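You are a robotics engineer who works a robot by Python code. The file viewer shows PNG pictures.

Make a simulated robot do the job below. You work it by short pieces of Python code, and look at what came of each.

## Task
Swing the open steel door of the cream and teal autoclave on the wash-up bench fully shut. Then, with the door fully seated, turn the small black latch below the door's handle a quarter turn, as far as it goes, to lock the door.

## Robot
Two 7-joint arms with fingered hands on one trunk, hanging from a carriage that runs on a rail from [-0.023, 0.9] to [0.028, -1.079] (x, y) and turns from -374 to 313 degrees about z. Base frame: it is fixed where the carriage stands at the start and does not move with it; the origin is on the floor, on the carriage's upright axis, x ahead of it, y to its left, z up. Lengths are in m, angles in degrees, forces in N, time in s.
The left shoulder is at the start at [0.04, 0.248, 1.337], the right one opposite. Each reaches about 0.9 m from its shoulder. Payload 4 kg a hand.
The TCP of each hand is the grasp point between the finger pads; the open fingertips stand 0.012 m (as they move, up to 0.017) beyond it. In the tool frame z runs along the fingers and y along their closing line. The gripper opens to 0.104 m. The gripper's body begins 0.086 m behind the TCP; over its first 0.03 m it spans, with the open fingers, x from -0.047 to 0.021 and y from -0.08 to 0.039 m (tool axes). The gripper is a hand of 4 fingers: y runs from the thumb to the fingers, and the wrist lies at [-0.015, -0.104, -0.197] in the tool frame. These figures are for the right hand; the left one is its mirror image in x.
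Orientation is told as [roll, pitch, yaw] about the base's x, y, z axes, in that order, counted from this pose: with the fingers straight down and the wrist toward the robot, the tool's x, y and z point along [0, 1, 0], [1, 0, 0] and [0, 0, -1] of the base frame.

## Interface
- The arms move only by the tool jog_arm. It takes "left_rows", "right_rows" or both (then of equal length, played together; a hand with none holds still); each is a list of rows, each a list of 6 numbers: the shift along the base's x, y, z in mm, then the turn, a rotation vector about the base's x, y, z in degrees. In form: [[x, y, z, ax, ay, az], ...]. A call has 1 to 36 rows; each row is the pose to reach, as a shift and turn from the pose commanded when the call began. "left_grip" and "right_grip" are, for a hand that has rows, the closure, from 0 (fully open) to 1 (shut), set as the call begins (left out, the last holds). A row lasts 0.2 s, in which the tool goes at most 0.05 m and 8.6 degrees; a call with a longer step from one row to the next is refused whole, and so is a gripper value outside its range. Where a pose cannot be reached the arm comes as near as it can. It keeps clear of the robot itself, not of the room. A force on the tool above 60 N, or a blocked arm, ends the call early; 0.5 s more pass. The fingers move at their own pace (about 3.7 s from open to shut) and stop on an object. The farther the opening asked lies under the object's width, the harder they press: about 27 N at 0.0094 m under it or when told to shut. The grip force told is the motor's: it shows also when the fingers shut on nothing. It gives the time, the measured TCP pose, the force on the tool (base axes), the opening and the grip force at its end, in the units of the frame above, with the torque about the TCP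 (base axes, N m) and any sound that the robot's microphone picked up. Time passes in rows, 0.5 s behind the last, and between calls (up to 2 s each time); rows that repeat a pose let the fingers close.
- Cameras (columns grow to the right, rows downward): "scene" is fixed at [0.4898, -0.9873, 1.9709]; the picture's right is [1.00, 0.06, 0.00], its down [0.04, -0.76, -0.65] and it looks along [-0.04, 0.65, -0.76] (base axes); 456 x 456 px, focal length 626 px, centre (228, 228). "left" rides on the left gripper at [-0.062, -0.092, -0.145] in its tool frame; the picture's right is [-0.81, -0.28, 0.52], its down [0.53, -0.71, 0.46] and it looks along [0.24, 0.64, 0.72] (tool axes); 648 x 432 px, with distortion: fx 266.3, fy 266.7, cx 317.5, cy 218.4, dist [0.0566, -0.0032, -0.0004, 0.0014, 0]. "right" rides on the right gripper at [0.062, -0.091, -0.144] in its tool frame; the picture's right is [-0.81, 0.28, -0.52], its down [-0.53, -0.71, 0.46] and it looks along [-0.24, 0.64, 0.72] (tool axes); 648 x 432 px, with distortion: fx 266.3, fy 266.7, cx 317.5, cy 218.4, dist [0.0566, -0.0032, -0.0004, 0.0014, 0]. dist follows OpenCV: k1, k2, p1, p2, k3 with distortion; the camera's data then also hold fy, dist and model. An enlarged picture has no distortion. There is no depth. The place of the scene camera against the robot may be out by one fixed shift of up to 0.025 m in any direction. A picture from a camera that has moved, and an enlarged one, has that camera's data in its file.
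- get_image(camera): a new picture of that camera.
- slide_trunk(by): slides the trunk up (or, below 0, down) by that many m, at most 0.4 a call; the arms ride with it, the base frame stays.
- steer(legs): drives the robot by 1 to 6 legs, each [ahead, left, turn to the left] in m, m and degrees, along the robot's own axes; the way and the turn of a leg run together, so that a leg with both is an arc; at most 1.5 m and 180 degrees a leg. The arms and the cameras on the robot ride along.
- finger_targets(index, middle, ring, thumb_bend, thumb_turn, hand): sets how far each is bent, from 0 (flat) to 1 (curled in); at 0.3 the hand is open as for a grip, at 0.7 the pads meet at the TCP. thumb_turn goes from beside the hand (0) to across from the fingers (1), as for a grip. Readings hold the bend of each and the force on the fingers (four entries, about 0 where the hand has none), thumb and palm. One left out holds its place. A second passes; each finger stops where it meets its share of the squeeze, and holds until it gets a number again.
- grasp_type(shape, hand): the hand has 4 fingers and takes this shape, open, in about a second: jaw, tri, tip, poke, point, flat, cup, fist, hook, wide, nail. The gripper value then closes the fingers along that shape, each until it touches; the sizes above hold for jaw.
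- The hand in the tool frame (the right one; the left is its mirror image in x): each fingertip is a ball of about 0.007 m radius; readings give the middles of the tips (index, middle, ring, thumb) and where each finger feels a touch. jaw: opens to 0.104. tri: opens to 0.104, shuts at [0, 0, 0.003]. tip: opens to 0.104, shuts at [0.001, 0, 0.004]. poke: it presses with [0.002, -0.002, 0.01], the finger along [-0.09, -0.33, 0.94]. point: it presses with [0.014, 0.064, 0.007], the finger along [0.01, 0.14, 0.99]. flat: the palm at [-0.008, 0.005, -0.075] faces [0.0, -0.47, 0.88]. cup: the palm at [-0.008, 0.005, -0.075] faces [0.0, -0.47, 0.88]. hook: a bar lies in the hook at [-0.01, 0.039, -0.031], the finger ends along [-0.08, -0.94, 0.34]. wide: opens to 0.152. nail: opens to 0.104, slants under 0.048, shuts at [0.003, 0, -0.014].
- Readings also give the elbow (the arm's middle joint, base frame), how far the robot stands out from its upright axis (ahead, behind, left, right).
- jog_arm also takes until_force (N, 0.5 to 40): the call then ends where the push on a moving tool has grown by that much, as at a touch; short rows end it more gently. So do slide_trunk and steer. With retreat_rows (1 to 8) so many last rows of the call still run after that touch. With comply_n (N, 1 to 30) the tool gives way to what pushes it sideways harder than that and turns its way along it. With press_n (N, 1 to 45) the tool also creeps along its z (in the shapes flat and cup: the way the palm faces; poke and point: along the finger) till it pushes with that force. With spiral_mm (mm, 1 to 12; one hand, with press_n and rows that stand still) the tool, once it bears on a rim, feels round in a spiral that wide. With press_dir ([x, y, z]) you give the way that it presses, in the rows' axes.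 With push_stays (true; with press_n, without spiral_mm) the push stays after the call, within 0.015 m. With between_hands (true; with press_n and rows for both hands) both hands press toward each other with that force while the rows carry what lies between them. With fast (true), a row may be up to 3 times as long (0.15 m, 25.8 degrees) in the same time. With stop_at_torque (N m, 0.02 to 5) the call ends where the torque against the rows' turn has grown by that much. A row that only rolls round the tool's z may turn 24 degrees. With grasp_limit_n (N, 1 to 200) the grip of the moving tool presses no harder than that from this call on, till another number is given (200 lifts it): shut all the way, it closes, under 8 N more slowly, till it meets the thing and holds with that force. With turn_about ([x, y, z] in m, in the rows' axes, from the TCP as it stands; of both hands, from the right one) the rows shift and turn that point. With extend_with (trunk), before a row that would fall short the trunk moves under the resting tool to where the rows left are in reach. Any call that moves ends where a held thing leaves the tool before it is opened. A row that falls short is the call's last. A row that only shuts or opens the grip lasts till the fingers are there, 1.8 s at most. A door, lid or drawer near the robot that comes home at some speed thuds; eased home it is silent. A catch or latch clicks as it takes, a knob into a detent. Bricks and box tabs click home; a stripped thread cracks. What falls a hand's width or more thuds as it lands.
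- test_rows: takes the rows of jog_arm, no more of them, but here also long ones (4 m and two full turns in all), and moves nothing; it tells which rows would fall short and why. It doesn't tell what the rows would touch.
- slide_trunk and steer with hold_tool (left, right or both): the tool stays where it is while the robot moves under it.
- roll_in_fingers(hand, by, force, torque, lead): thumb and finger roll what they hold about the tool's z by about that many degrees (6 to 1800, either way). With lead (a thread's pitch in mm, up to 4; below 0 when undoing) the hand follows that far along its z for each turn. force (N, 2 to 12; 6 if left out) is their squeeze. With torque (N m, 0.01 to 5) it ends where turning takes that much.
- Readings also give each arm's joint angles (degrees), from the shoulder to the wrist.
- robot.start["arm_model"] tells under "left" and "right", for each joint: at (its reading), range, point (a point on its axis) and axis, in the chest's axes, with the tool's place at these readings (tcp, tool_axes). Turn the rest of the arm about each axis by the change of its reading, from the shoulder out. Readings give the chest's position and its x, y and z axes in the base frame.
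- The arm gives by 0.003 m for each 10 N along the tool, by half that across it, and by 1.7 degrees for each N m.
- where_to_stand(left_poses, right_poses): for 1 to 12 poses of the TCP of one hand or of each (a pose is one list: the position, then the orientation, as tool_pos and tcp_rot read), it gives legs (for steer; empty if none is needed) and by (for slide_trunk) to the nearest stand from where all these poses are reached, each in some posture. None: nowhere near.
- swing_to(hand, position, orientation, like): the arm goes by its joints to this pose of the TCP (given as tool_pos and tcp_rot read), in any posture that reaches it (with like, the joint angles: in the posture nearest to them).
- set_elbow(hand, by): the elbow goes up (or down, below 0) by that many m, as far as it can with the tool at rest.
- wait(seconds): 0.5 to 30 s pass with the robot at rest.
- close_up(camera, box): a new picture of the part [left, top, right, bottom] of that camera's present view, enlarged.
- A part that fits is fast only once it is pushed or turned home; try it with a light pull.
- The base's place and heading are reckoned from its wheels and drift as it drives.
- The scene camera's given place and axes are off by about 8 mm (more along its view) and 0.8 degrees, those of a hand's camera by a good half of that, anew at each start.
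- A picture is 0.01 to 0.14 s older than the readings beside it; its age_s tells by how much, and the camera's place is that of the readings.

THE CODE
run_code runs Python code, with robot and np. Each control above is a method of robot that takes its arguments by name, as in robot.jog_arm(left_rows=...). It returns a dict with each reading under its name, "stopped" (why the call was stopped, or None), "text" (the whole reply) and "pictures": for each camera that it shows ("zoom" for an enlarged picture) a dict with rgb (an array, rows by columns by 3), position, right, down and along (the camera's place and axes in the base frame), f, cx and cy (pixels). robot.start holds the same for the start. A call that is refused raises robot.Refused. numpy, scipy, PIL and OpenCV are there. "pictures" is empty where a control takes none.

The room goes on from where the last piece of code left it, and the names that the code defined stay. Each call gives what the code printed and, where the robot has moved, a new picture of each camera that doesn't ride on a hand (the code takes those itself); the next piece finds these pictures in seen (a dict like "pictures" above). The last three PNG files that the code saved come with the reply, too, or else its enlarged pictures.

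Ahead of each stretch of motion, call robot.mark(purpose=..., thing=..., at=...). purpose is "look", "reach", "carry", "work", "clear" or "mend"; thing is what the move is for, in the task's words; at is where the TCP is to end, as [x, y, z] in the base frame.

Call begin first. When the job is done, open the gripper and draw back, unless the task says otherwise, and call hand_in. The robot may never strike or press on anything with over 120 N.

Request:
begin()

```text
The code runs in /workdir/runs/start0.
t: 0.0
left_tool_pos: [0.5216, -0.0107, 1.2733]
left_tcp_rot: [0.0, -0.1, 0.0]
left_contact_force: [-0.2, 1.1, 0.9]
left_ft_torque: [0.02, 0.0, -0.01]
left_opening: 0.1036
left_gripper_force: 0.0
left_shape: jaw
left_bend: [0.3, 0.3, 0.3, 0.3, 0.97]
left_finger forces: [0.0, 0.1, 0.0, 0.0, 0.1, 0.0]
left_fingertips: [[-0.0062, 0.0582, 0.0035], [0.0108, 0.0588, 0.0042], [0.028, 0.0607, 0.0004], [-0.0001, -0.0589, 0.0023]]
left_joint angles: [81.4, 15.8, -60.3, 103.4, 48.3, -109.5, 68.3]
left_elbow: [0.3574, 0.3101, 1.3047]
right_tool_pos: [0.3682, -0.5185, 1.2199]
right_tcp_rot: [0.0, 0.0, -0.1]
right_contact_force: [-0.1, -0.8, -0.6]
right_ft_torque: [0.01, 0.0, -0.02]
right_opening: 0.1034
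right_gripper_force: 0.0
right_shape: jaw
right_bend: [0.3, 0.3, 0.3, 0.3, 0.97]
right_finger forces: [0.0, 0.2, 0.0, 0.0, 0.0, 0.0]
right_fingertips: [[0.006, 0.0589, 0.0029], [-0.0103, 0.0595, 0.004], [-0.0281, 0.0584, -0.0004], [0.0001, -0.0589, 0.0019]]
right_joint angles: [48.0, 128.7, -51.9, 124.1, 110.8, -41.8, 2.6]
right_elbow: [-0.0825, -0.5174, 1.4762]
trunk travel left (down, up): [-0.459, 0.304]
robot x, y, heading: [0.0008, 0.0031, 0.3]
stands out: [0.597, 0.15, 0.38, 0.603]
chest position: [-0.0, -0.0, 1.3361]
chest axes: [[1.0, 0.0, 0.0], [0.0, 1.0, 0.0], [0.0, 0.0, 1.0]]
at 0 s; pictures: scene
```

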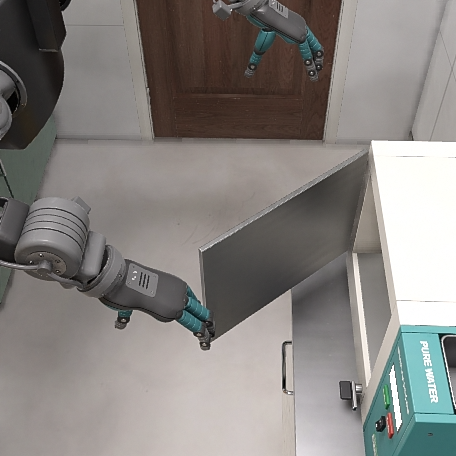

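```python
from PIL import Image
import json
print(robot.start.keys())
print(robot.start['arm_model'])
P={}
for c in ['left','right','scene']:
    r=robot.get_image(camera=c); p=r['pictures'][c]; P[c]=p
    print({k:v for k,v in p.items() if k!='rgb'})
    Image.fromarray(p['rgb']).save(c+'0.png')
r=robot.close_up(camera='scene',box=[0,0,456,456]); p=r['pictures']['zoom']; print(p['rgb'].shape)
Image.fromarray(p['rgb']).save('scene0.png')
```

```text
dict_keys(['stopped', 'text', 't', 'left_tool_pos', 'left_tcp_rot', 'left_contact_force', 'left_ft_torque', 'left_opening', 'left_gripper_force', 'left_shape', 'left_bend', 'left_finger forces', 'left_fingertips', 'left_joint angles', 'left_elbow', 'right_tool_pos', 'right_tcp_rot', 'right_contact_force', 'right_ft_torque', 'right_opening', 'right_gripper_force', 'right_shape', 'right_bend', 'right_finger forces', 'right_fingertips', 'right_joint angles', 'right_elbow', 'trunk travel left (down, up)', 'robot x, y, heading', 'stands out', 'chest position', 'chest axes', 'pictures', 'arm_model'])
{'left': {'at': [81.35, 15.75, -60.27, 103.44, 48.26, -109.47, 68.31], 'range': [[-66.0, 170.0], [-23.0, 147.0], [-147.0, 147.0], [2.0, 144.0], [-164.0, 164.0], [-115.0, 115.0], [-172.0, 172.0]], 'point': [[0.04, 0.1765, 0.0], [0.04, 0.2483, 0.0], [0.1326, 0.2747, -0.0141], [0.3582, 0.3106, -0.0329], [0.3977, 0.2143, 0.0195], [0.4163, 0.0049, 0.1333], [0.4494, 0.0049, 0.0894]], 'axis': [[0.0, -1.0, 0.0], [0.1504, 0.0, 0.9886], [-0.9515, -0.2715, 0.1447], [0.0025, -0.4773, -0.8787], [-0.0781, 0.876, -0.476], [-0.7422, -0.3699, -0.5588], [-0.6015, 0.0, 0.7989]], 'slides': [False, False, False, False, False, False, False], 'tcp': [0.5207, -0.0101, -0.064], 'tool_axes': [[-0.0001, 1.0, -0.0002], [1.0, 0.0001, -0.0004], [-0.0004, -0.0002,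 -1.0]]}, 'right': {'at': [48.03, 128.74, -51.87, 124.12, 110.83, -41.82, 2.57], 'range': [[-66.0, 170.0], [-23.0, 147.0], [-147.0, 147.0], [2.0, 144.0], [-164.0, 164.0], [-115.0, 115.0], [-172.0, 172.0]], 'point': [[0.04, -0.1765, 0.0], [0.04, -0.2483, 0.0], [-0.0053, -0.3242, 0.0408], [-0.0842, -0.5165, 0.1373], [0.0292, -0.5415, 0.1269], [0.2636, -0.5343, 0.0805], [0.2967, -0.5343, 0.0366]], 'axis': [[0.0, -1.0, 0.0], [-0.6687, 0.0, -0.7435], [-0.4653, -0.78, 0.4185], [0.1679, 0.3864, 0.9069], [0.9805, 0.03, -0.1943], [0.0359, -0.999, 0.0269], [0.6018, 0.0001, -0.7987]], 'slides': [False, False, False, False, False, False, False], 'tcp': [0.368, -0.5193, -0.1167], 'tool_axes': [[-0.0001, 1.0, 0.0001], [1.0, 0.0001, -0.0001], [-0.0001, 0.0001, -1.0]]}}
{'position': array([ 0.4299, -0.0722,  1.4165]), 'right': array([-0.275 , -0.8104, -0.5173]), 'down': array([-0.7136,  0.5326, -0.455 ]), 'along': array([ 0.6442,  0.244 , -0.7249]), 'f': 266.3, 'cx': 317.5, 'cy': 218.4, 'fy': 266.7, 'dist': array([ 0.0566, -0.0032, -0.0004,  0.0014,  0.    ]), 'model': 'radial', 'age_s': 0.04}
{'position': array([ 0.2799, -0.4571,  1.3639]), 'right': array([ 0.2767, -0.8111,  0.5154]), 'down': array([-0.7135, -0.5326, -0.4553]), 'along': array([ 0.6438, -0.2417, -0.726 ]), 'f': 266.3, 'cx': 317.5, 'cy': 218.4, 'fy': 266.7, 'dist': array([ 0.0566, -0.0032, -0.0004,  0.0014,  0.    ]), 'model': 'radial', 'age_s': 0.032}
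{'position': array([ 0.4898, -0.9873,  1.9709]), 'right': array([0.9983, 0.0574, 0.    ]), 'down': array([ 0.0435, -0.7562, -0.6528]), 'along': array([-0.0375,  0.6518, -0.7575]), 'f': 626.4, 'cx': 228.0, 'cy': 228.0, 'age_s': 0.031}
(456, 456, 3)
at 0 s; pictures: left0.png, right0.png, scene0.png
```

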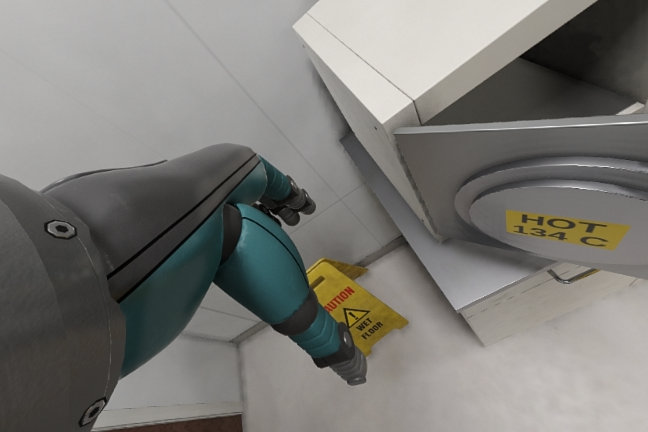

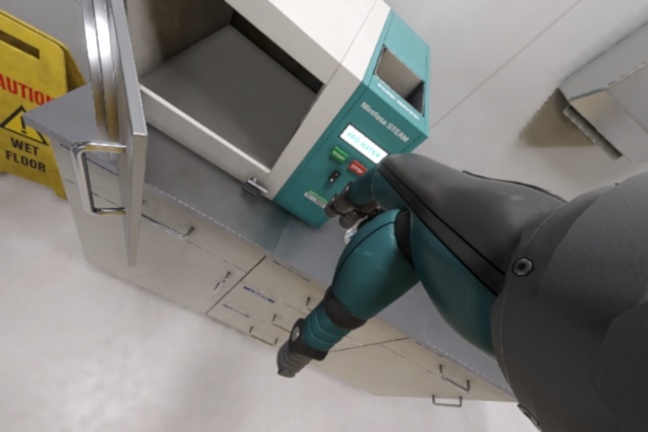

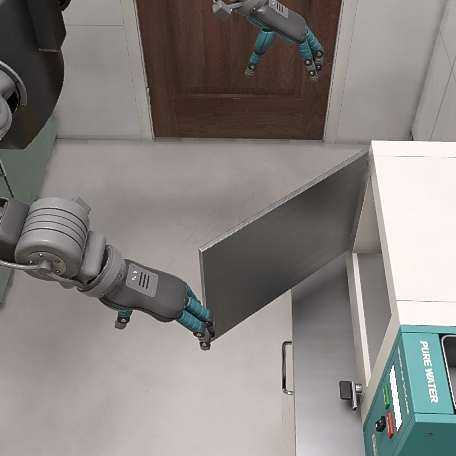

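```python
Z={}
def zoom(name,cam,box):
    r=robot.close_up(camera=cam,box=box); p=r['pictures']['zoom']; Z[name]=p
    print(name,p['rgb'].shape,{k:v for k,v in p.items() if k!='rgb'})
    im=Image.fromarray(p['rgb'])
    im.resize((im.width*2,im.height*2),Image.LANCZOS).save(name+'.png')
    return p
zoom('s_latch','scene',[315,355,391,431])
zoom('r_latch','right',[210,150,318,222])
zoom('r_door','right',[0,60,300,280])
```

```text
s_latch (456, 456, 3) {'position': array([ 0.4898, -0.9873,  1.9709]), 'right': array([0.9983, 0.0574, 0.    ]), 'down': array([ 0.0435, -0.7562, -0.6528]), 'along': array([-0.0375,  0.6518, -0.7575]), 'f': 3758.5, 'cx': -522.0, 'cy': -762.0, 'age_s': 0.031}
r_latch (436, 648, 3) {'position': array([ 0.2799, -0.4571,  1.3639]), 'right': array([ 0.2767, -0.8111,  0.5154]), 'down': array([-0.7135, -0.5326, -0.4553]), 'along': array([ 0.6438, -0.2417, -0.726 ]), 'f': 1609.7, 'cx': 645.1, 'cy': 412.9, 'age_s': 0.032}
r_door (436, 648, 3) {'position': array([ 0.2799, -0.4571,  1.3639]), 'right': array([ 0.2767, -0.8111,  0.5154]), 'down': array([-0.7135, -0.5326, -0.4553]), 'along': array([ 0.6438, -0.2417, -0.726 ]), 'f': 536.6, 'cx': 634.6, 'cy': 312.5, 'age_s': 0.032}
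at 0 s; pictures: s_latch.png, r_latch.png, r_door.png
```

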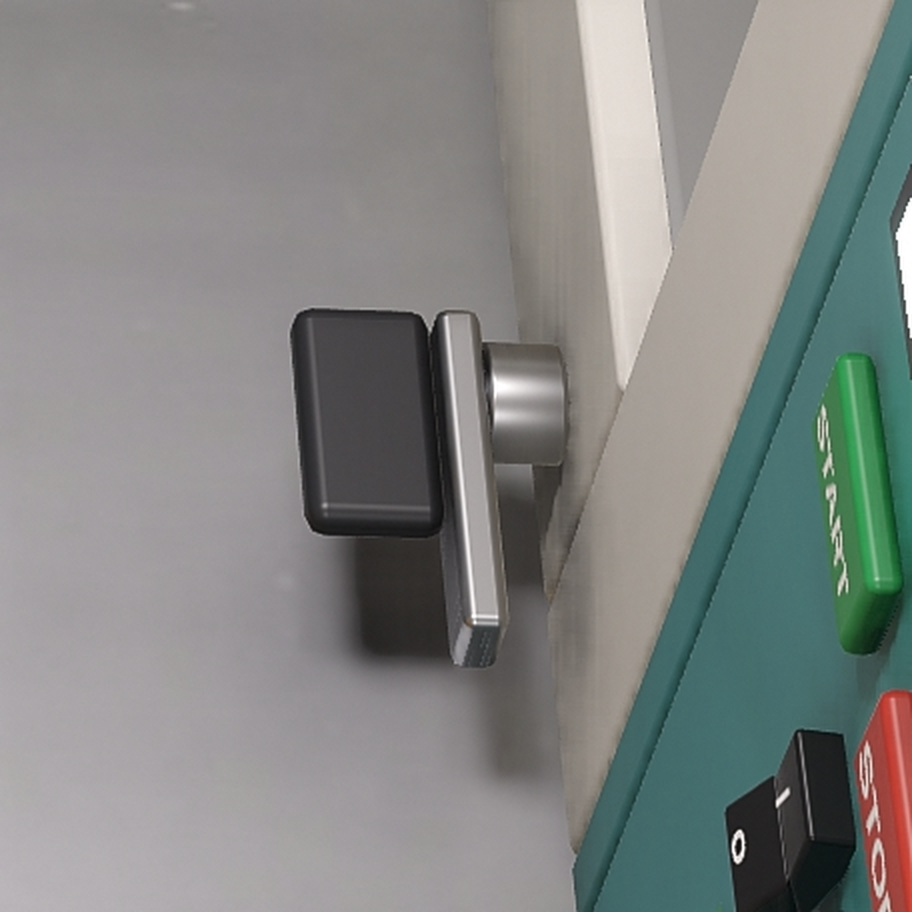

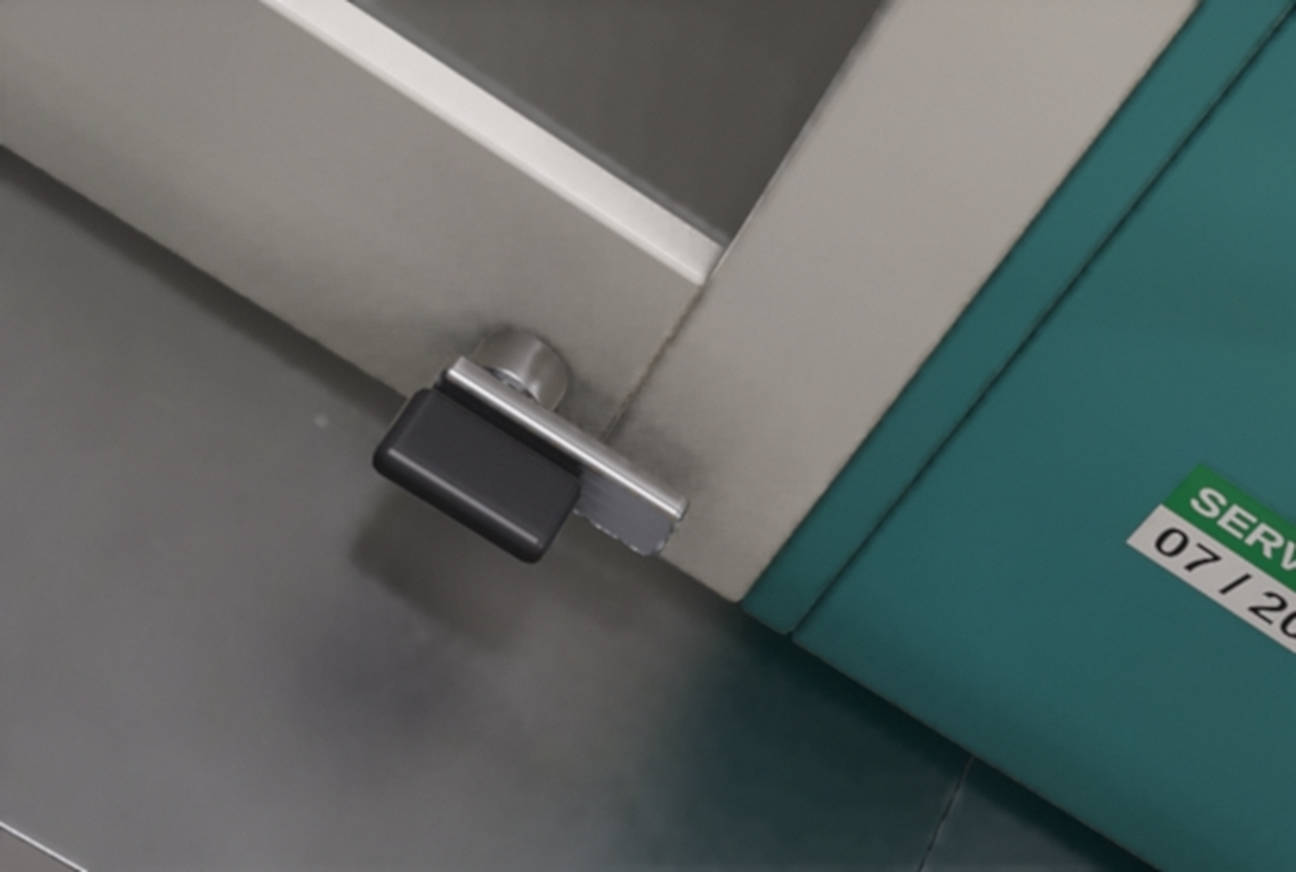

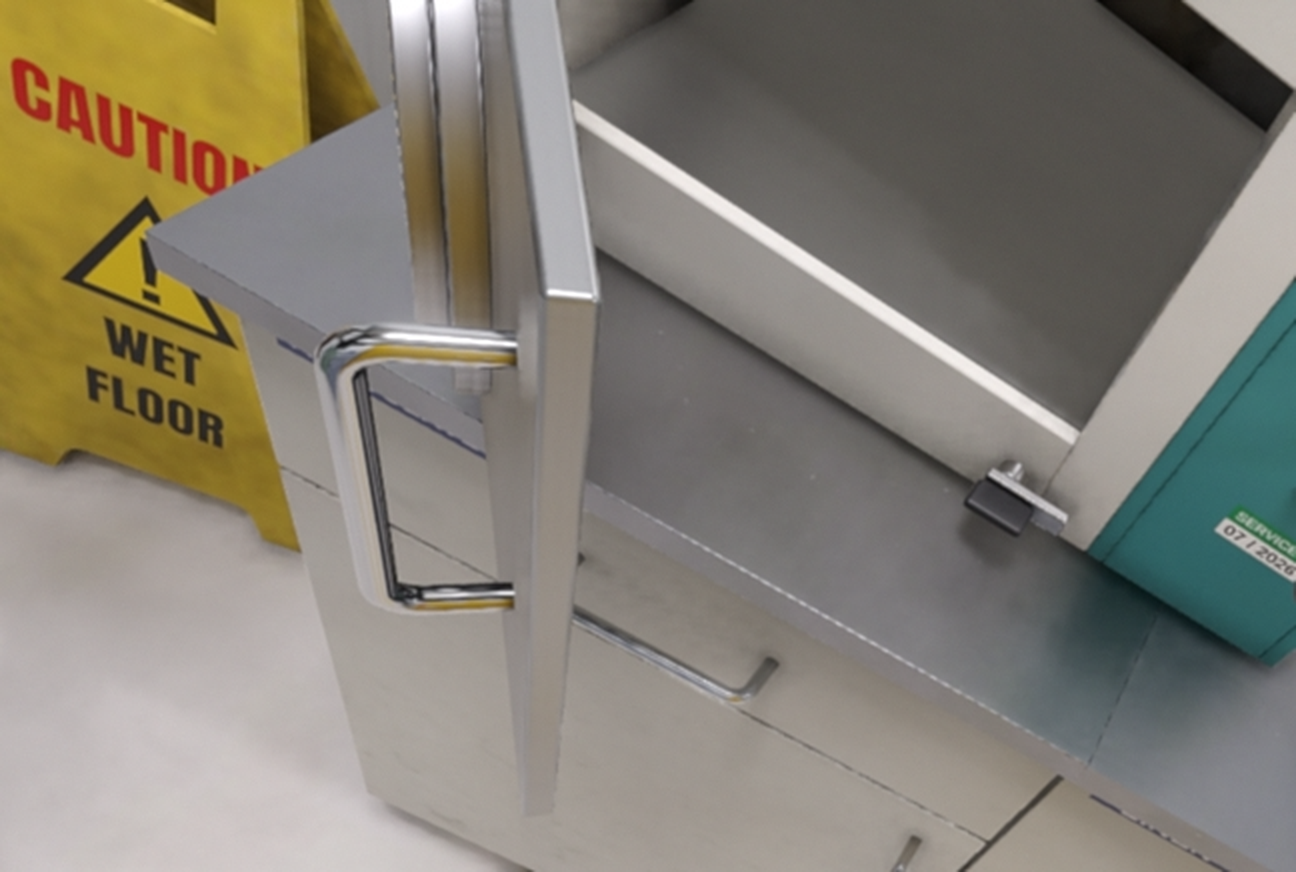

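```python
zoom('s_door','scene',[180,130,408,358])
zoom('l_door','left',[348,80,648,300])
zoom('r_top','right',[170,0,450,190])
```

```text
s_door (456, 456, 3) {'position': array([ 0.4898, -0.9873,  1.9709]), 'right': array([0.9983, 0.0574, 0.    ]), 'down': array([ 0.0435, -0.7562, -0.6528]), 'along': array([-0.0375,  0.6518, -0.7575]), 'f': 1252.8, 'cx': 96.0, 'cy': 196.0, 'age_s': 0.031}
l_door (436, 648, 3) {'position': array([ 0.4299, -0.0722,  1.4165]), 'right': array([-0.275 , -0.8104, -0.5173]), 'down': array([-0.7136,  0.5326, -0.455 ]), 'along': array([ 0.6442,  0.244 , -0.7249]), 'f': 535.5, 'cx': 14.6, 'cy': 273.3, 'age_s': 0.04}
r_top (436, 648, 3) {'position': array([ 0.2799, -0.4571,  1.3639]), 'right': array([ 0.2767, -0.8111,  0.5154]), 'down': array([-0.7135, -0.5326, -0.4553]), 'along': array([ 0.6438, -0.2417, -0.726 ]), 'f': 625.8, 'cx': 341.4, 'cy': 498.3, 'age_s': 0.032}
at 0 s; pictures: s_door.png, l_door.png, r_top.png
```

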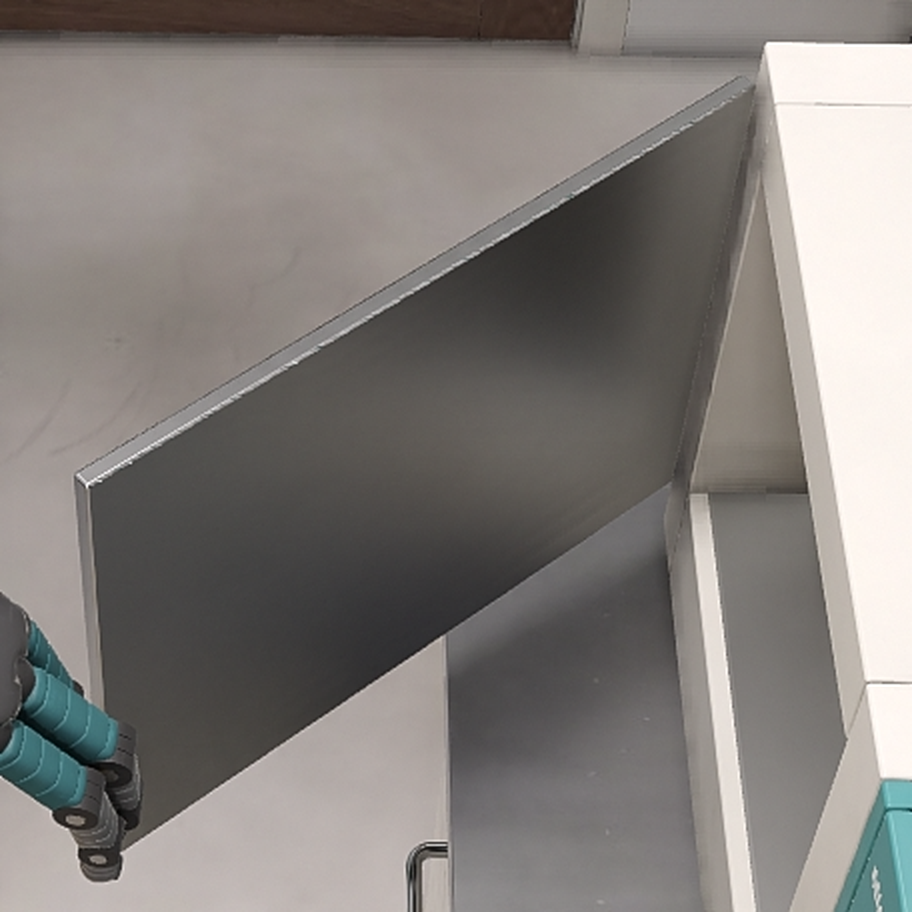

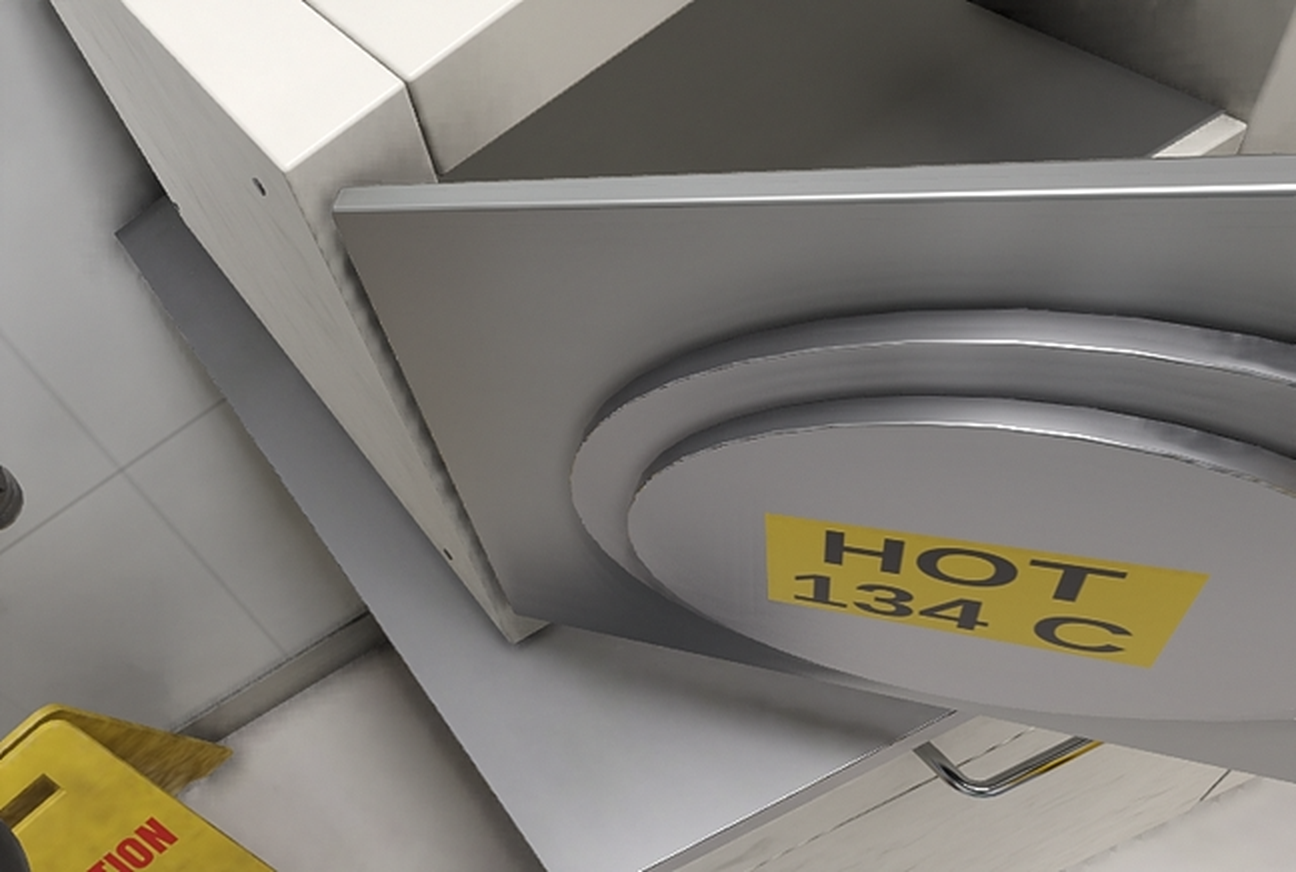

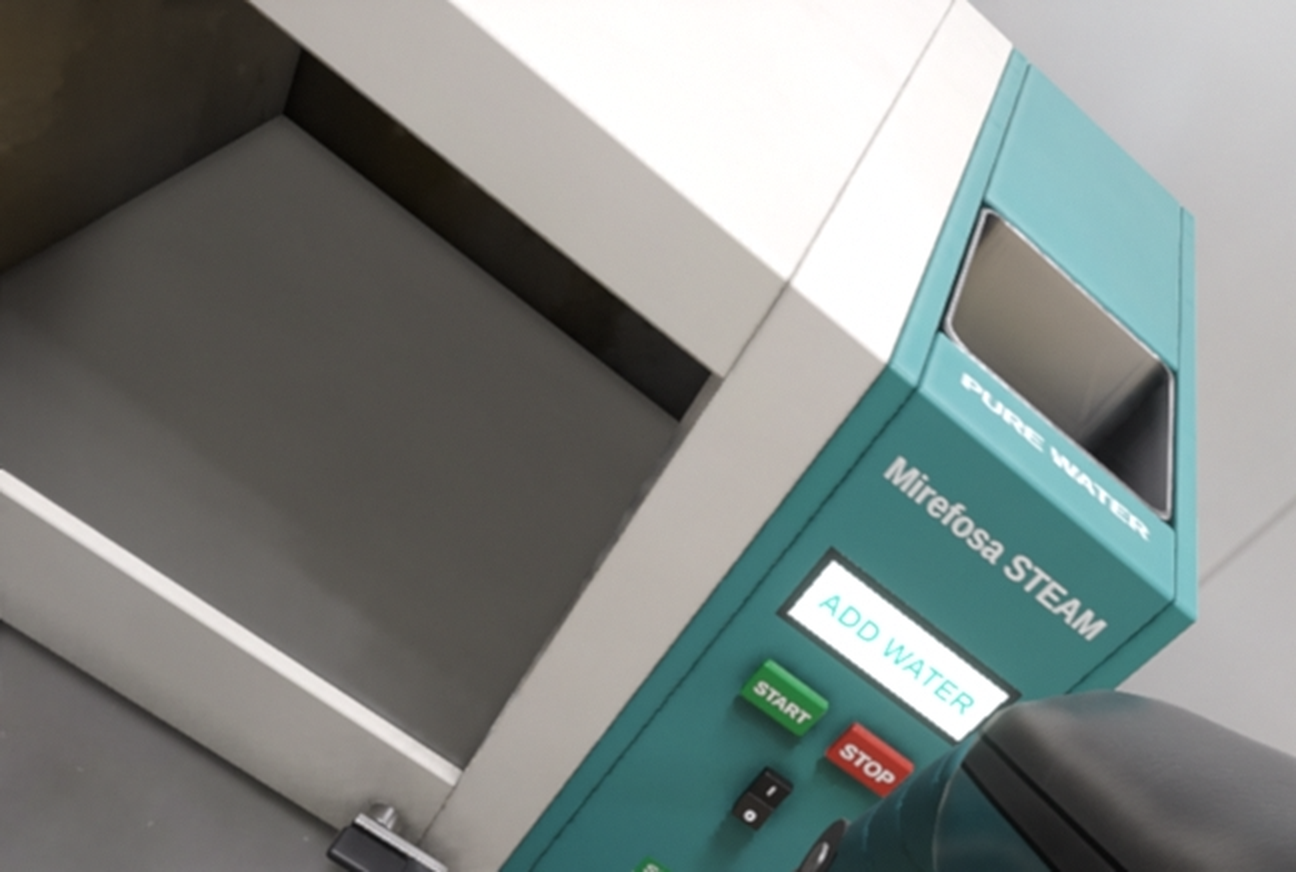

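```python
np.set_printoptions(precision=4,suppress=True)
def ray(name,u,v,s=2):
    p=Z[name]; u=(u+.5)/s-.5; v=(v+.5)/s-.5
    d=p['along']+p['right']*(u-p['cx'])/p['f']+p['down']*(v-p['cy'])/p['f']
    return np.array(p['position']),d/np.linalg.norm(d)
def tri(*obs):
    A=np.zeros((3,3));b=np.zeros(3);R=[ray(*o) for o in obs]
    for o,d in R:
        M=np.eye(3)-np.outer(d,d);A+=M;b+=M@o
    x=np.linalg.solve(A,b)
    return x,[ (np.eye(3)-np.outer(d,d))@(o-x) for o,d in R]
def proj(name,X,s=2):
    p=Z[name]; d=np.array(X)-p['position']; z=d@p['along']
    return np.array([(p['cx']+p['f']*d@p['right']/z+.5)*s-.5,(p['cy']+p['f']*d@p['down']/z+.5)*s-.5])
def hit(o,n,c):
    a,d=ray(*o); n=np.array(n,float); t=(c-a@n)/(d@n); return a+t*d
pts={
'door top free outer':[('s_door',76,476),('r_door',547,294)],
'door top free inner':[('s_door',90,488),('r_door',597,298)],
'door top hinge outer':[('s_door',741,75),('l_door',333,209)],
'door top hinge inner':[('s_door',754,86),('l_door',342,188)],
'body top left':[('s_door',765,43),('l_door',286,169)],
'body top left seam':[('s_door',776,104),('l_door',407,81)],
'body top right seam':[('s_door',866,683),('r_top',789,281)],
'body top right teal':[('s_door',883,780),('r_top',888,363)],
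'opening top right':[('s_door',846,737),('r_top',722,377)],
'opening bot right':[('s_latch',622,390),('r_latch',703,286),('l_door',1245,124)],
'body bot right':[('s_latch',575,875),('r_latch',740,602)],
'tongue end top':[('s_latch',484,623),('r_latch',683,508)],
'tongue start top':[('s_latch',457,314),('r_latch',456,365)],
'wing outer left top':[('s_latch',299,314),('r_latch',379,452)],
'wing outer right top':[('s_latch',312,510),('r_latch',540,548)],
}
T={}
for k,v in pts.items():
    x,e=tri(*v);T[k]=x;print(k,x,e)
print(tri(('r_latch',703,286),('l_door',1245,124)))
```

```text
door top free outer [ 0.4068 -0.3676  1.1923] [array([0.0008, 0.0023, 0.0018]), array([-0.0008, -0.0023, -0.0018])]
door top free inner [ 0.4127 -0.3725  1.1912] [array([0.0009, 0.0023, 0.0018]), array([-0.0009, -0.0023, -0.0018])]
door top hinge outer [ 0.6861 -0.1176  1.1909] [array([0.0053, 0.0033, 0.0051]), array([-0.0053, -0.0033, -0.0051])]
door top hinge inner [ 0.6918 -0.1237  1.1902] [array([0.0051, 0.0032, 0.0049]), array([-0.0051, -0.0032, -0.0049])]
body top left [ 0.6954 -0.1122  1.2058] [array([0.0049, 0.0033, 0.0052]), array([-0.0049, -0.0033, -0.0052])]
body top left seam [ 0.6964 -0.1522  1.2055] [array([0.0052, 0.0032, 0.005 ]), array([-0.0052, -0.0032, -0.005 ])]
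body top right seam [ 0.7064 -0.4559  1.1996] [array([0.001 , 0.0033, 0.0026]), array([-0.001 , -0.0033, -0.0026])]
body top right teal [ 0.7077 -0.4966  1.1992] [array([0.0012, 0.0029, 0.0022]), array([-0.0012, -0.0029, -0.0022])]
opening top right [ 0.7064 -0.4549  1.1617] [array([0.0013, 0.0034, 0.0026]), array([-0.0013, -0.0034, -0.0026])]
opening bot right [ 0.7032 -0.4575  0.9246] [array([0.0066, 0.0033, 0.0031]), array([-0.0011, -0.0021, -0.0011]), array([-0.0054, -0.0012, -0.002 ])]
body bot right [ 0.7101 -0.4983  0.8469] [array([0.002 , 0.0025, 0.0015]), array([-0.002 , -0.0025, -0.0015])]
tongue end top [ 0.6916 -0.4763  0.8847] [array([0.0024, 0.0031, 0.0019]), array([-0.0024, -0.0031, -0.0019])]
tongue start top [ 0.6907 -0.4261  0.8855] [array([0.0027, 0.0038, 0.0025]), array([-0.0027, -0.0038, -0.0025])]
wing outer left top [ 0.6671 -0.4241  0.88  ] [array([0.0025, 0.0033, 0.0021]), array([-0.0025, -0.0033, -0.0021])]
wing outer right top [ 0.6669 -0.4579  0.8818] [array([0.0025, 0.0031, 0.0019]), array([-0.0025, -0.0031, -0.0019])]
(array([ 0.6987, -0.4589,  0.9245]), [array([ 0.0013, -0.0007,  0.0012]), array([-0.0013,  0.0007, -0.0012])])
at 0 s; pictures: none, as the robot has not moved
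```

```python
zoom('s_lh','scene',[210,0,340,130])
zoom('s_rh','scene',[90,240,220,370])
from scipy.spatial.transform import Rotation as Rot
R0=np.array([[0,1,0],[1,0,0],[0,0,-1.]]).T
def Rtool(rpy): return Rot.from_euler('xyz',rpy,degrees=True).as_matrix()@R0
def rpy(R): return Rot.from_matrix(R@R0.T).as_euler('xyz',degrees=True)
S=robot.start
for h,n in (('left','s_lh'),('right','s_rh')):
    R=Rtool(S[h+'_tcp_rot']);p=np.array(S[h+'_tool_pos'])
    for t in S[h+'_fingertips']:
        print(h,p+R@t,proj(n,p+R@t))
print('bench edge',hit(('r_door',590,483),[0,0,1],.848),hit(('r_door',1088,764),[0,0,1],.848),hit(('r_door',146,234),[0,0,1],.848),hit(('l_door',955,712),[0,0,1],.848),hit(('l_door',640,870),[0,0,1],.848))
zoom('s_front','scene',[270,270,456,456])
```

```text
s_lh (456, 456, 3) {'position': array([ 0.4898, -0.9873,  1.9709]), 'right': array([0.9983, 0.0574, 0.    ]), 'down': array([ 0.0435, -0.7562, -0.6528]), 'along': array([-0.0375,  0.6518, -0.7575]), 'f': 2197.3, 'cx': 63.1, 'cy': 799.8, 'age_s': 0.031}
s_rh (456, 456, 3) {'position': array([ 0.4898, -0.9873,  1.9709]), 'right': array([0.9983, 0.0574, 0.    ]), 'down': array([ 0.0435, -0.7562, -0.6528]), 'along': array([-0.0375,  0.6518, -0.7575]), 'f': 2197.3, 'cx': 484.1, 'cy': -42.1, 'age_s': 0.031}
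left [ 0.5798 -0.0169  1.2699] [678.0582 568.668 ]
left [0.5804 0.0001 1.2692] [678.5165 532.4628]
left [0.5823 0.0173 1.273 ] [685.3706 482.5551]
left [ 0.4627 -0.0108  1.2709] [235.8405 536.417 ]
right [ 0.4271 -0.5126  1.217 ] [792.8069 565.67  ]
right [ 0.4277 -0.5289  1.2159] [788.992  638.7594]
right [ 0.4266 -0.5467  1.2203] [774.8592 705.2594]
right [ 0.3093 -0.5183  1.218 ] [205.696  558.3827]
bench edge [ 0.5729 -0.2789  0.848 ] [ 0.5786 -0.5595  0.848 ] [ 0.5682 -0.0809  0.848 ] [ 0.5657 -0.2435  0.848 ] [ 0.5637 -0.1003  0.848 ]
s_front (456, 456, 3) {'position': array([ 0.4898, -0.9873,  1.9709]), 'right': array([0.9983, 0.0574, 0.    ]), 'down': array([ 0.0435, -0.7562, -0.6528]), 'along': array([-0.0375,  0.6518, -0.7575]), 'f': 1535.8, 'cx': -103.0, 'cy': -103.0, 'age_s': 0.031}
at 0 s; pictures: s_lh.png, s_rh.png, s_front.png
```

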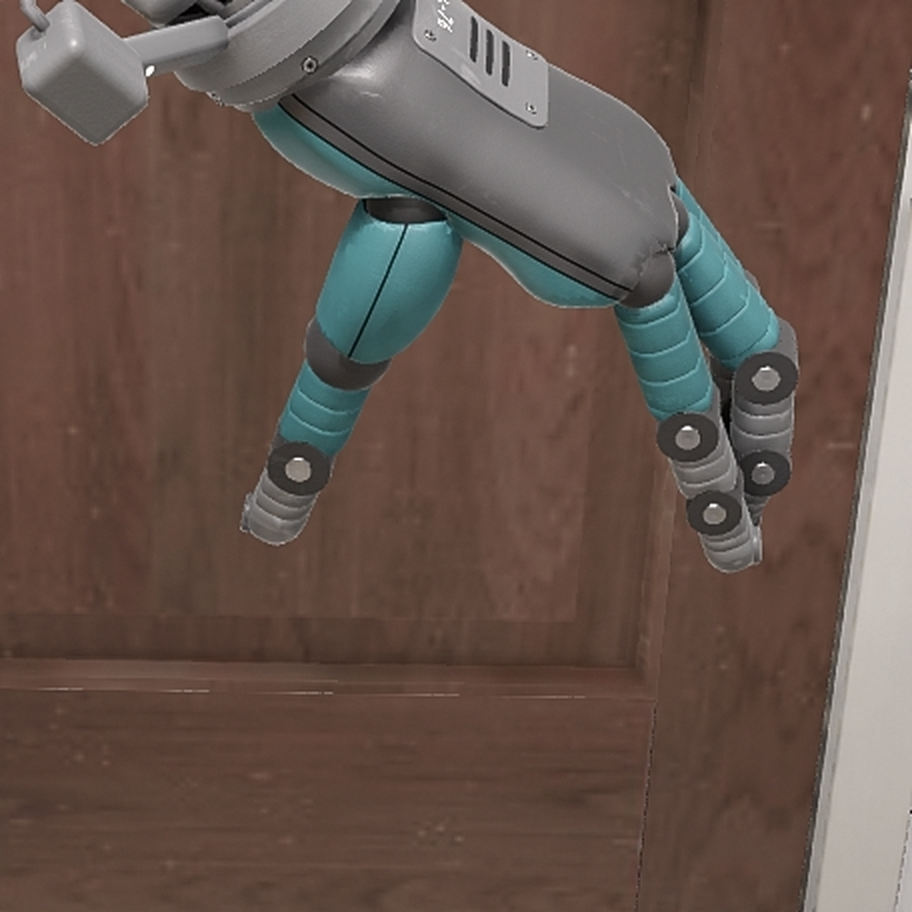

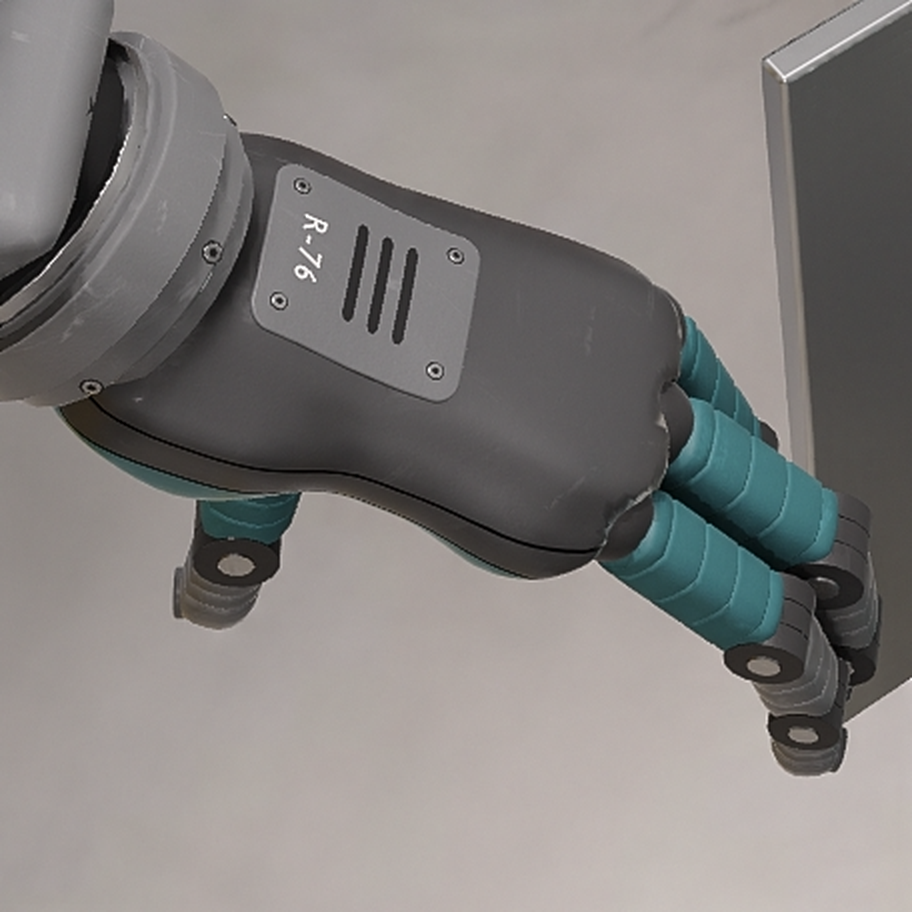

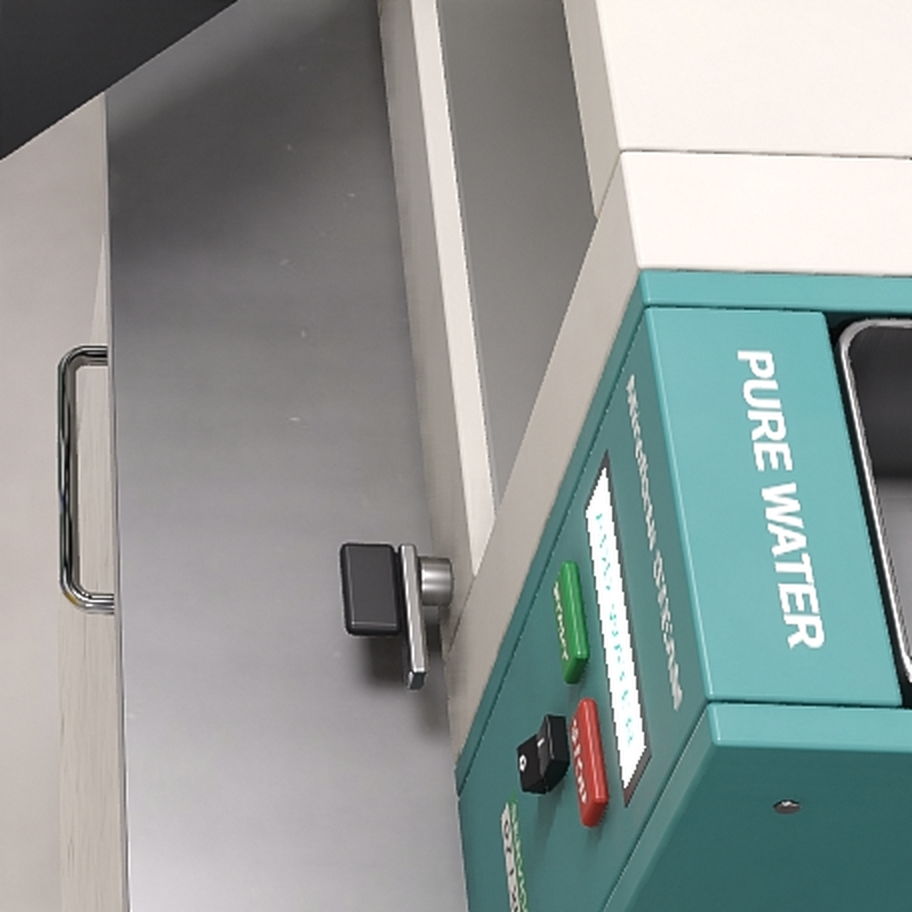

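```python
from scipy.optimize import least_squares
camof=lambda n:{'s':0,'l':1,'r':2}[n[0]]
def projc(name,X,c):
    p=Z[name];k=camof(name);e=c[6*k:6*k+6]
    Rc=np.array([p['right'],p['down'],p['along']]).T
    d=Rc.T@(np.array(X)-p['position'])-e[:3]
    d=Rot.from_rotvec(e[3:]).apply(d)
    return np.array([p['cx']+p['f']*d[0]/d[2],p['cy']+p['f']*d[1]/d[2]])*2
def rayc(name,u,v,c):
    p=Z[name];k=camof(name);e=c[6*k:6*k+6]
    Rc=np.array([p['right'],p['down'],p['along']]).T
    d=np.array([(u/2-p['cx'])/p['f'],(v/2-p['cy'])/p['f'],1])
    d=Rc@Rot.from_rotvec(-e[3:]).apply(d)
    return p['position']+Rc@e[:3],d/np.linalg.norm(d)
def hitc(o,n,k):
    a,d=rayc(*o,C);n=np.array(n,float);return a+d*(k-a@n)/(d@n)
tipw=lambda h,i:np.array(S[h+'_tool_pos'])+Rtool(S[h+'_tcp_rot'])@S[h+'_fingertips'][i]
known=[(tipw('left',0),('s_lh',730,548)),(tipw('left',3),('s_lh',275,520)),(tipw('right',2),('s_rh',806,745)),(tipw('right',3),('s_rh',217,597))]
names=list(pts)
def res(x):
    c=x[:18];X=dict(zip(names,x[18:-2].reshape(-1,3)));yaw,d0=x[-2:];r=[]
    r+=list(c[:3]/.015)+list(c[3:6]/.012)
    for k in (1,2): r+=list(c[6*k:6*k+3]/.004)+list(c[6*k+3:6*k+6]/.007)
    for n in names:
        for o in pts[n]:
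            r+=list((projc(o[0],X[n],c)-o[1:])/(2*Z[o[0]]['f'])/(.001 if o[0][0]=='s' else .002))
    for Xk,o in known: r+=list((projc(o[0],Xk,c)-o[1:])/(2*Z[o[0]]['f'])/.002)
    n=np.array([np.cos(yaw),np.sin(yaw),0])
    for k in names[4:11]: r.append((X[k]@n-d0)/.001)
    for k in names[5:8]: r.append((X[k][2]-X[names[4]][2])/.001)
    for k in names[1:4]: r.append((X[k][2]-X[names[0]][2])/.001)
    r.append((X['body top right teal'][1]-X['body bot right'][1])/.001)
    r.append((X['body top right seam'][1]-X['opening bot right'][1])/.001)
    return np.array(r)
x0=np.r_[np.zeros(18),np.concatenate([T[n] for n in names]),.026,.69]
s=least_squares(res,x0);C=s.x[:18];print(s.cost,C.reshape(3,6),np.degrees(s.x[-2]),s.x[-1])
X=dict(zip(names,s.x[18:-2].reshape(-1,3)))
for n in names:print(n,X[n])
u=X['door top free outer']-X['door top hinge outer'];print(np.linalg.norm(u));u[2]=0;u/=np.linalg.norm(u);n=np.array([-u[1],u[0],0]);print(u,n)
F=X['door top free outer']
print('door bottom',hitc(('r_door',526,814),u,u@F))
for off in (.02,.03,.04,.05):
    print(off,[ (np.round((h-F)@n,4),np.round(h[2],4)) for h in [hitc(('r_door',)+q,u,u@F-off) for q in [(517,347),(513,596),(335,375),(375,580)]]])
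zb=X['body bot right'][2]
print('bench',hitc(('r_door',590,483),[0,0,1],zb),hitc(('r_door',1088,764),[0,0,1],zb),hitc(('s_front',118,600),[0,0,1],zb))
```

```text
10.236784583102274 [[ 0.0035 -0.0033  0.0294  0.0013  0.0119 -0.0033]
 [-0.0034 -0.0007 -0.0021 -0.0026 -0.0044  0.0019]
 [-0.0025 -0.0008 -0.0098 -0.0073  0.0015  0.0008]] 1.1503451222014587 0.6817750084987038
door top free outer [ 0.4014 -0.363   1.1953]
door top free inner [ 0.4067 -0.3685  1.1953]
door top hinge outer [ 0.6748 -0.1195  1.1952]
door top hinge inner [ 0.6802 -0.1254  1.195 ]
body top left [ 0.6842 -0.1142  1.2093]
body top left seam [ 0.6851 -0.1533  1.2094]
body top right seam [ 0.6907 -0.452   1.2088]
body top right teal [ 0.6918 -0.4919  1.2089]
opening top right [ 0.6907 -0.451   1.1717]
opening bot right [ 0.691  -0.4515  0.9389]
body bot right [ 0.6922 -0.4922  0.8667]
tongue end top [ 0.6749 -0.471   0.9027]
tongue start top [ 0.6738 -0.4224  0.9036]
wing outer left top [ 0.6511 -0.4204  0.8979]
wing outer right top [ 0.6511 -0.4532  0.8996]
0.36611500372721545
[-0.7467 -0.6652  0.    ] [ 0.6652 -0.7467  0.    ]
door bottom [ 0.4015 -0.3631  0.9213]
0.02 [(np.float64(-0.0024), np.float64(1.1561)), (np.float64(-0.0026), np.float64(1.0488)), (np.float64(-0.0319), np.float64(1.1436)), (np.float64(-0.0315), np.float64(1.0606))]
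0.03 [(np.float64(-0.0014), np.float64(1.1438)), (np.float64(-0.0017), np.float64(1.0304)), (np.float64(-0.0327), np.float64(1.1306)), (np.float64(-0.0322), np.float64(1.0429))]
0.04 [(np.float64(-0.0005), np.float64(1.1316)), (np.float64(-0.0008), np.float64(1.0121)), (np.float64(-0.0335), np.float64(1.1177)), (np.float64(-0.033), np.float64(1.0252))]
0.05 [(np.float64(0.0004), np.float64(1.1193)), (np.float64(0.0001), np.float64(0.9937)), (np.float64(-0.0343), np.float64(1.1047)), (np.float64(-0.0337), np.float64(1.0075))]
bench [ 0.5619 -0.2754  0.8667] [ 0.5685 -0.5501  0.8667] [ 0.5696 -0.4318  0.8667]
at 0 s; pictures: none, as the robot has not moved
```

```python
AM=robot.start['arm_model']
def fk(h,q,chest):
    m=AM[h];R=np.eye(3);t=np.zeros(3);js=[]
    for i in range(7):
        a=np.array(m['axis'][i]);a=a/np.linalg.norm(a);p=np.array(m['point'][i])
        js.append(R@p+t+chest)
        Ri=Rot.from_rotvec(a*np.radians(q[i]-m['at'][i])).as_matrix()
        t=t+R@(p-Ri@p);R=R@Ri
    return R@m['tcp']+t+chest,R@np.array(m['tool_axes']).T,np.array(js)
def ik(h,p,R,q0,chest,w=.0005):
    lo,hi=np.array(AM[h]['range']).T
    def f(q):
        pp,RR,_=fk(h,q,chest)
        return np.r_[(pp-p)*10,Rot.from_matrix(RR@R.T).as_rotvec()*2,w*(q-q0)]
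    s=least_squares(f,np.clip(q0,lo+3.1,hi-3.1),bounds=(lo+3,hi-3));return s.x,np.linalg.norm(s.fun[:6])
rx=lambda a:Rot.from_euler('x',a,degrees=True).as_matrix()
ry=lambda a:Rot.from_euler('y',a,degrees=True).as_matrix()
rz=lambda a:Rot.from_euler('z',a,degrees=True).as_matrix()
H=np.array([.678,-.1225,0]);a_open=-48.3;a_shut=1.3
RL0=np.array([[0,0,-1],[0,1,0],[1,0,0.]]).T
RLd=rz(-20)@ry(18)@RL0
def Lpose(a,back=0):
    R=rz(a)@RLd
    return H+rz(a)@np.array([-.036,-.317,1.08])-back*R[:,2],R
RR0=np.array([[0,1,0],[0,0,1],[1,0,0.]]).T
LA=np.array([.658,-.437,.896])
def Rpose(t,back=0):
    R=rz(a_shut)@rx(-t)@rz(12)@ry(18)@RR0
    return LA-back*rz(a_shut)[:,0],R
pl=lambda P:list(map(float,np.r_[P[0],rpy(P[1])]))
print(robot.where_to_stand(left_poses=[pl(Lpose(a_open,.07))]+[pl(Lpose(a)) for a in (a_open,-25,2)],right_poses=[pl(Rpose(0,.08))]+[pl(Rpose(t)) for t in (0,50,100)])['text'])
for dy in (-.25,-.32,-.4):
  for dz in (0,-.08):
    ch=np.array([-dy*.026,dy,1.336+dz]);print(dy,dz)
    q=np.array(S['left_joint angles'])
    for P_ in [Lpose(a_open,.07),Lpose(a_open),Lpose(2)]:
        q,e=ik('left',*P_,q,ch);print(' L',q.round(),round(e,3),fk('left',q,ch)[2][3].round(2))
    q=np.array(S['right_joint angles'])
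    for P_ in [Rpose(0,.08),Rpose(0),Rpose(100)]:
        q,e=ik('right',*P_,q,ch);print(' R',q.round(),round(e,3),fk('right',q,ch)[2][3].round(2))
```

```text
legs: [[0.012, -0.4595, 0.0], [0.0, 0.0, 15.0]]
by: -0.1
-0.25 0
 L [-24.  16. -28. 141.  -1. -36.  82.] 0.055 [-0.06  0.07  1.04]
 L [-19.   5. -34. 131.  -9. -37.  81.] 0.0 [-0.04  0.01  1.02]
 L [ 53. -20. -75.  53. -29. -86. 169.] 0.153 [ 0.29 -0.14  1.16]
 R [ 19.  37. -66.  74.  71.  60. -26.] 0.002 [ 0.15 -0.67  1.08]
 R [ 29.  28. -68.  57.  69.  58. -18.] 0.0 [ 0.2  -0.63  1.08]
 R [  9.  19. -27.  83.  -6.  -8. -68.] 0.002 [ 0.12 -0.59  1.03]
-0.25 -0.08
 L [-12.  16. -28. 141.   5. -41.  84.] 0.48 [0.01 0.07 0.94]
 L [-11.   4. -37. 140. -10. -53.  83.] 0.0 [0.01 0.   0.93]
 L [ 65. -20. -81.  56. -15. -94. 169.] 0.053 [ 0.32 -0.14  1.14]
 R [ 18.  45. -61.  93.  79.  54. -37.] 0.001 [ 0.14 -0.71  1.03]
 R [ 28.  38. -62.  78.  77.  49. -30.] 0.0 [ 0.19 -0.67  1.02]
 R [ 12.  28. -31.  96.  -4. -21. -60.] 0.002 [ 0.14 -0.63  0.97]
-0.32 0
 L [-31.  17. -11. 141.  32. -30.  58.] 0.198 [-0.09  0.02  1.05]
 L [-28.   3. -20. 137.  15. -37.  57.] 0.0 [-0.08 -0.07  1.04]
 L [ 31. -20. -49.  66. -61. -77. 154.] 0.003 [ 0.22 -0.2   1.09]
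 R [ 19.  29. -66.  74.  72.  59. -34.] 0.002 [ 0.16 -0.7   1.06]
 R [ 29.  21. -68.  56.  70.  57. -24.] 0.0 [ 0.21 -0.66  1.07]
 R [  8.   8. -24.  81. -11. -11. -73.] 0.002 [ 0.12 -0.6   1.02]
-0.32 -0.08
 L [-20.  13.  -5. 141.  48. -43.  50.] 0.604 [-0.03 -0.    0.95]
 L [-21.  -5. -19. 141.  17. -48.  54.] 0.25 [-0.04 -0.11  0.94]
 L [ 36. -20. -49.  73. -55. -83. 145.] 0.002 [ 0.24 -0.2   1.03]
 R [ 18.  37. -61.  92.  80.  52. -45.] 0.002 [ 0.15 -0.74  1.  ]
 R [ 27.  30. -62.  77.  79.  48. -38.] 0.0 [ 0.2  -0.71  1.  ]
 R [ 12.  16. -31.  94. -11. -24. -65.] 0.002 [ 0.14 -0.64  0.95]
-0.4 0
 L [-30. -11.  15. 141.  62. -60.  20.] 0.176 [-0.09 -0.21  1.05]
 L [-32. -19.   2. 140.  43. -55.  21.] 0.0 [-0.09 -0.26  1.06]
 L [ 17. -19. -34.  82. -70. -64. 142.] 0.003 [ 0.16 -0.27  1.05]
 R [ 20.  19. -68.  69.  73.  59. -40.] 0.002 [ 0.17 -0.73  1.04]
 R [ 30.  11. -68.  50.  71.  58. -30.] 0.001 [ 0.22 -0.68  1.06]
 R [  8.  -8. -20.  75. -17. -10. -83.] 0.002 [ 0.12 -0.6   1.02]
-0.4 -0.08
 L [ 118.   99. -144.  141.  -20.   -5.  169.] 0.551 [0.03 0.17 1.22]
 L [ 28.  74. -61. 141. -28. -29. 169.] 0.373 [0.12 0.15 1.16]
 L [ 47.   2. -63.  89. -33. -94. 152.] 0.001 [ 0.3  -0.17  1.04]
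 R [ 18.  26. -63.  88.  80.  52. -53.] 0.002 [ 0.16 -0.77  0.97]
 R [ 28.  19. -63.  73.  79.  49. -45.] 0.0 [ 0.21 -0.73  0.98]
 R [ 11.   1. -29.  89. -19. -25. -70.] 0.002 [ 0.14 -0.64  0.94]
at 0 s; pictures: scene
```

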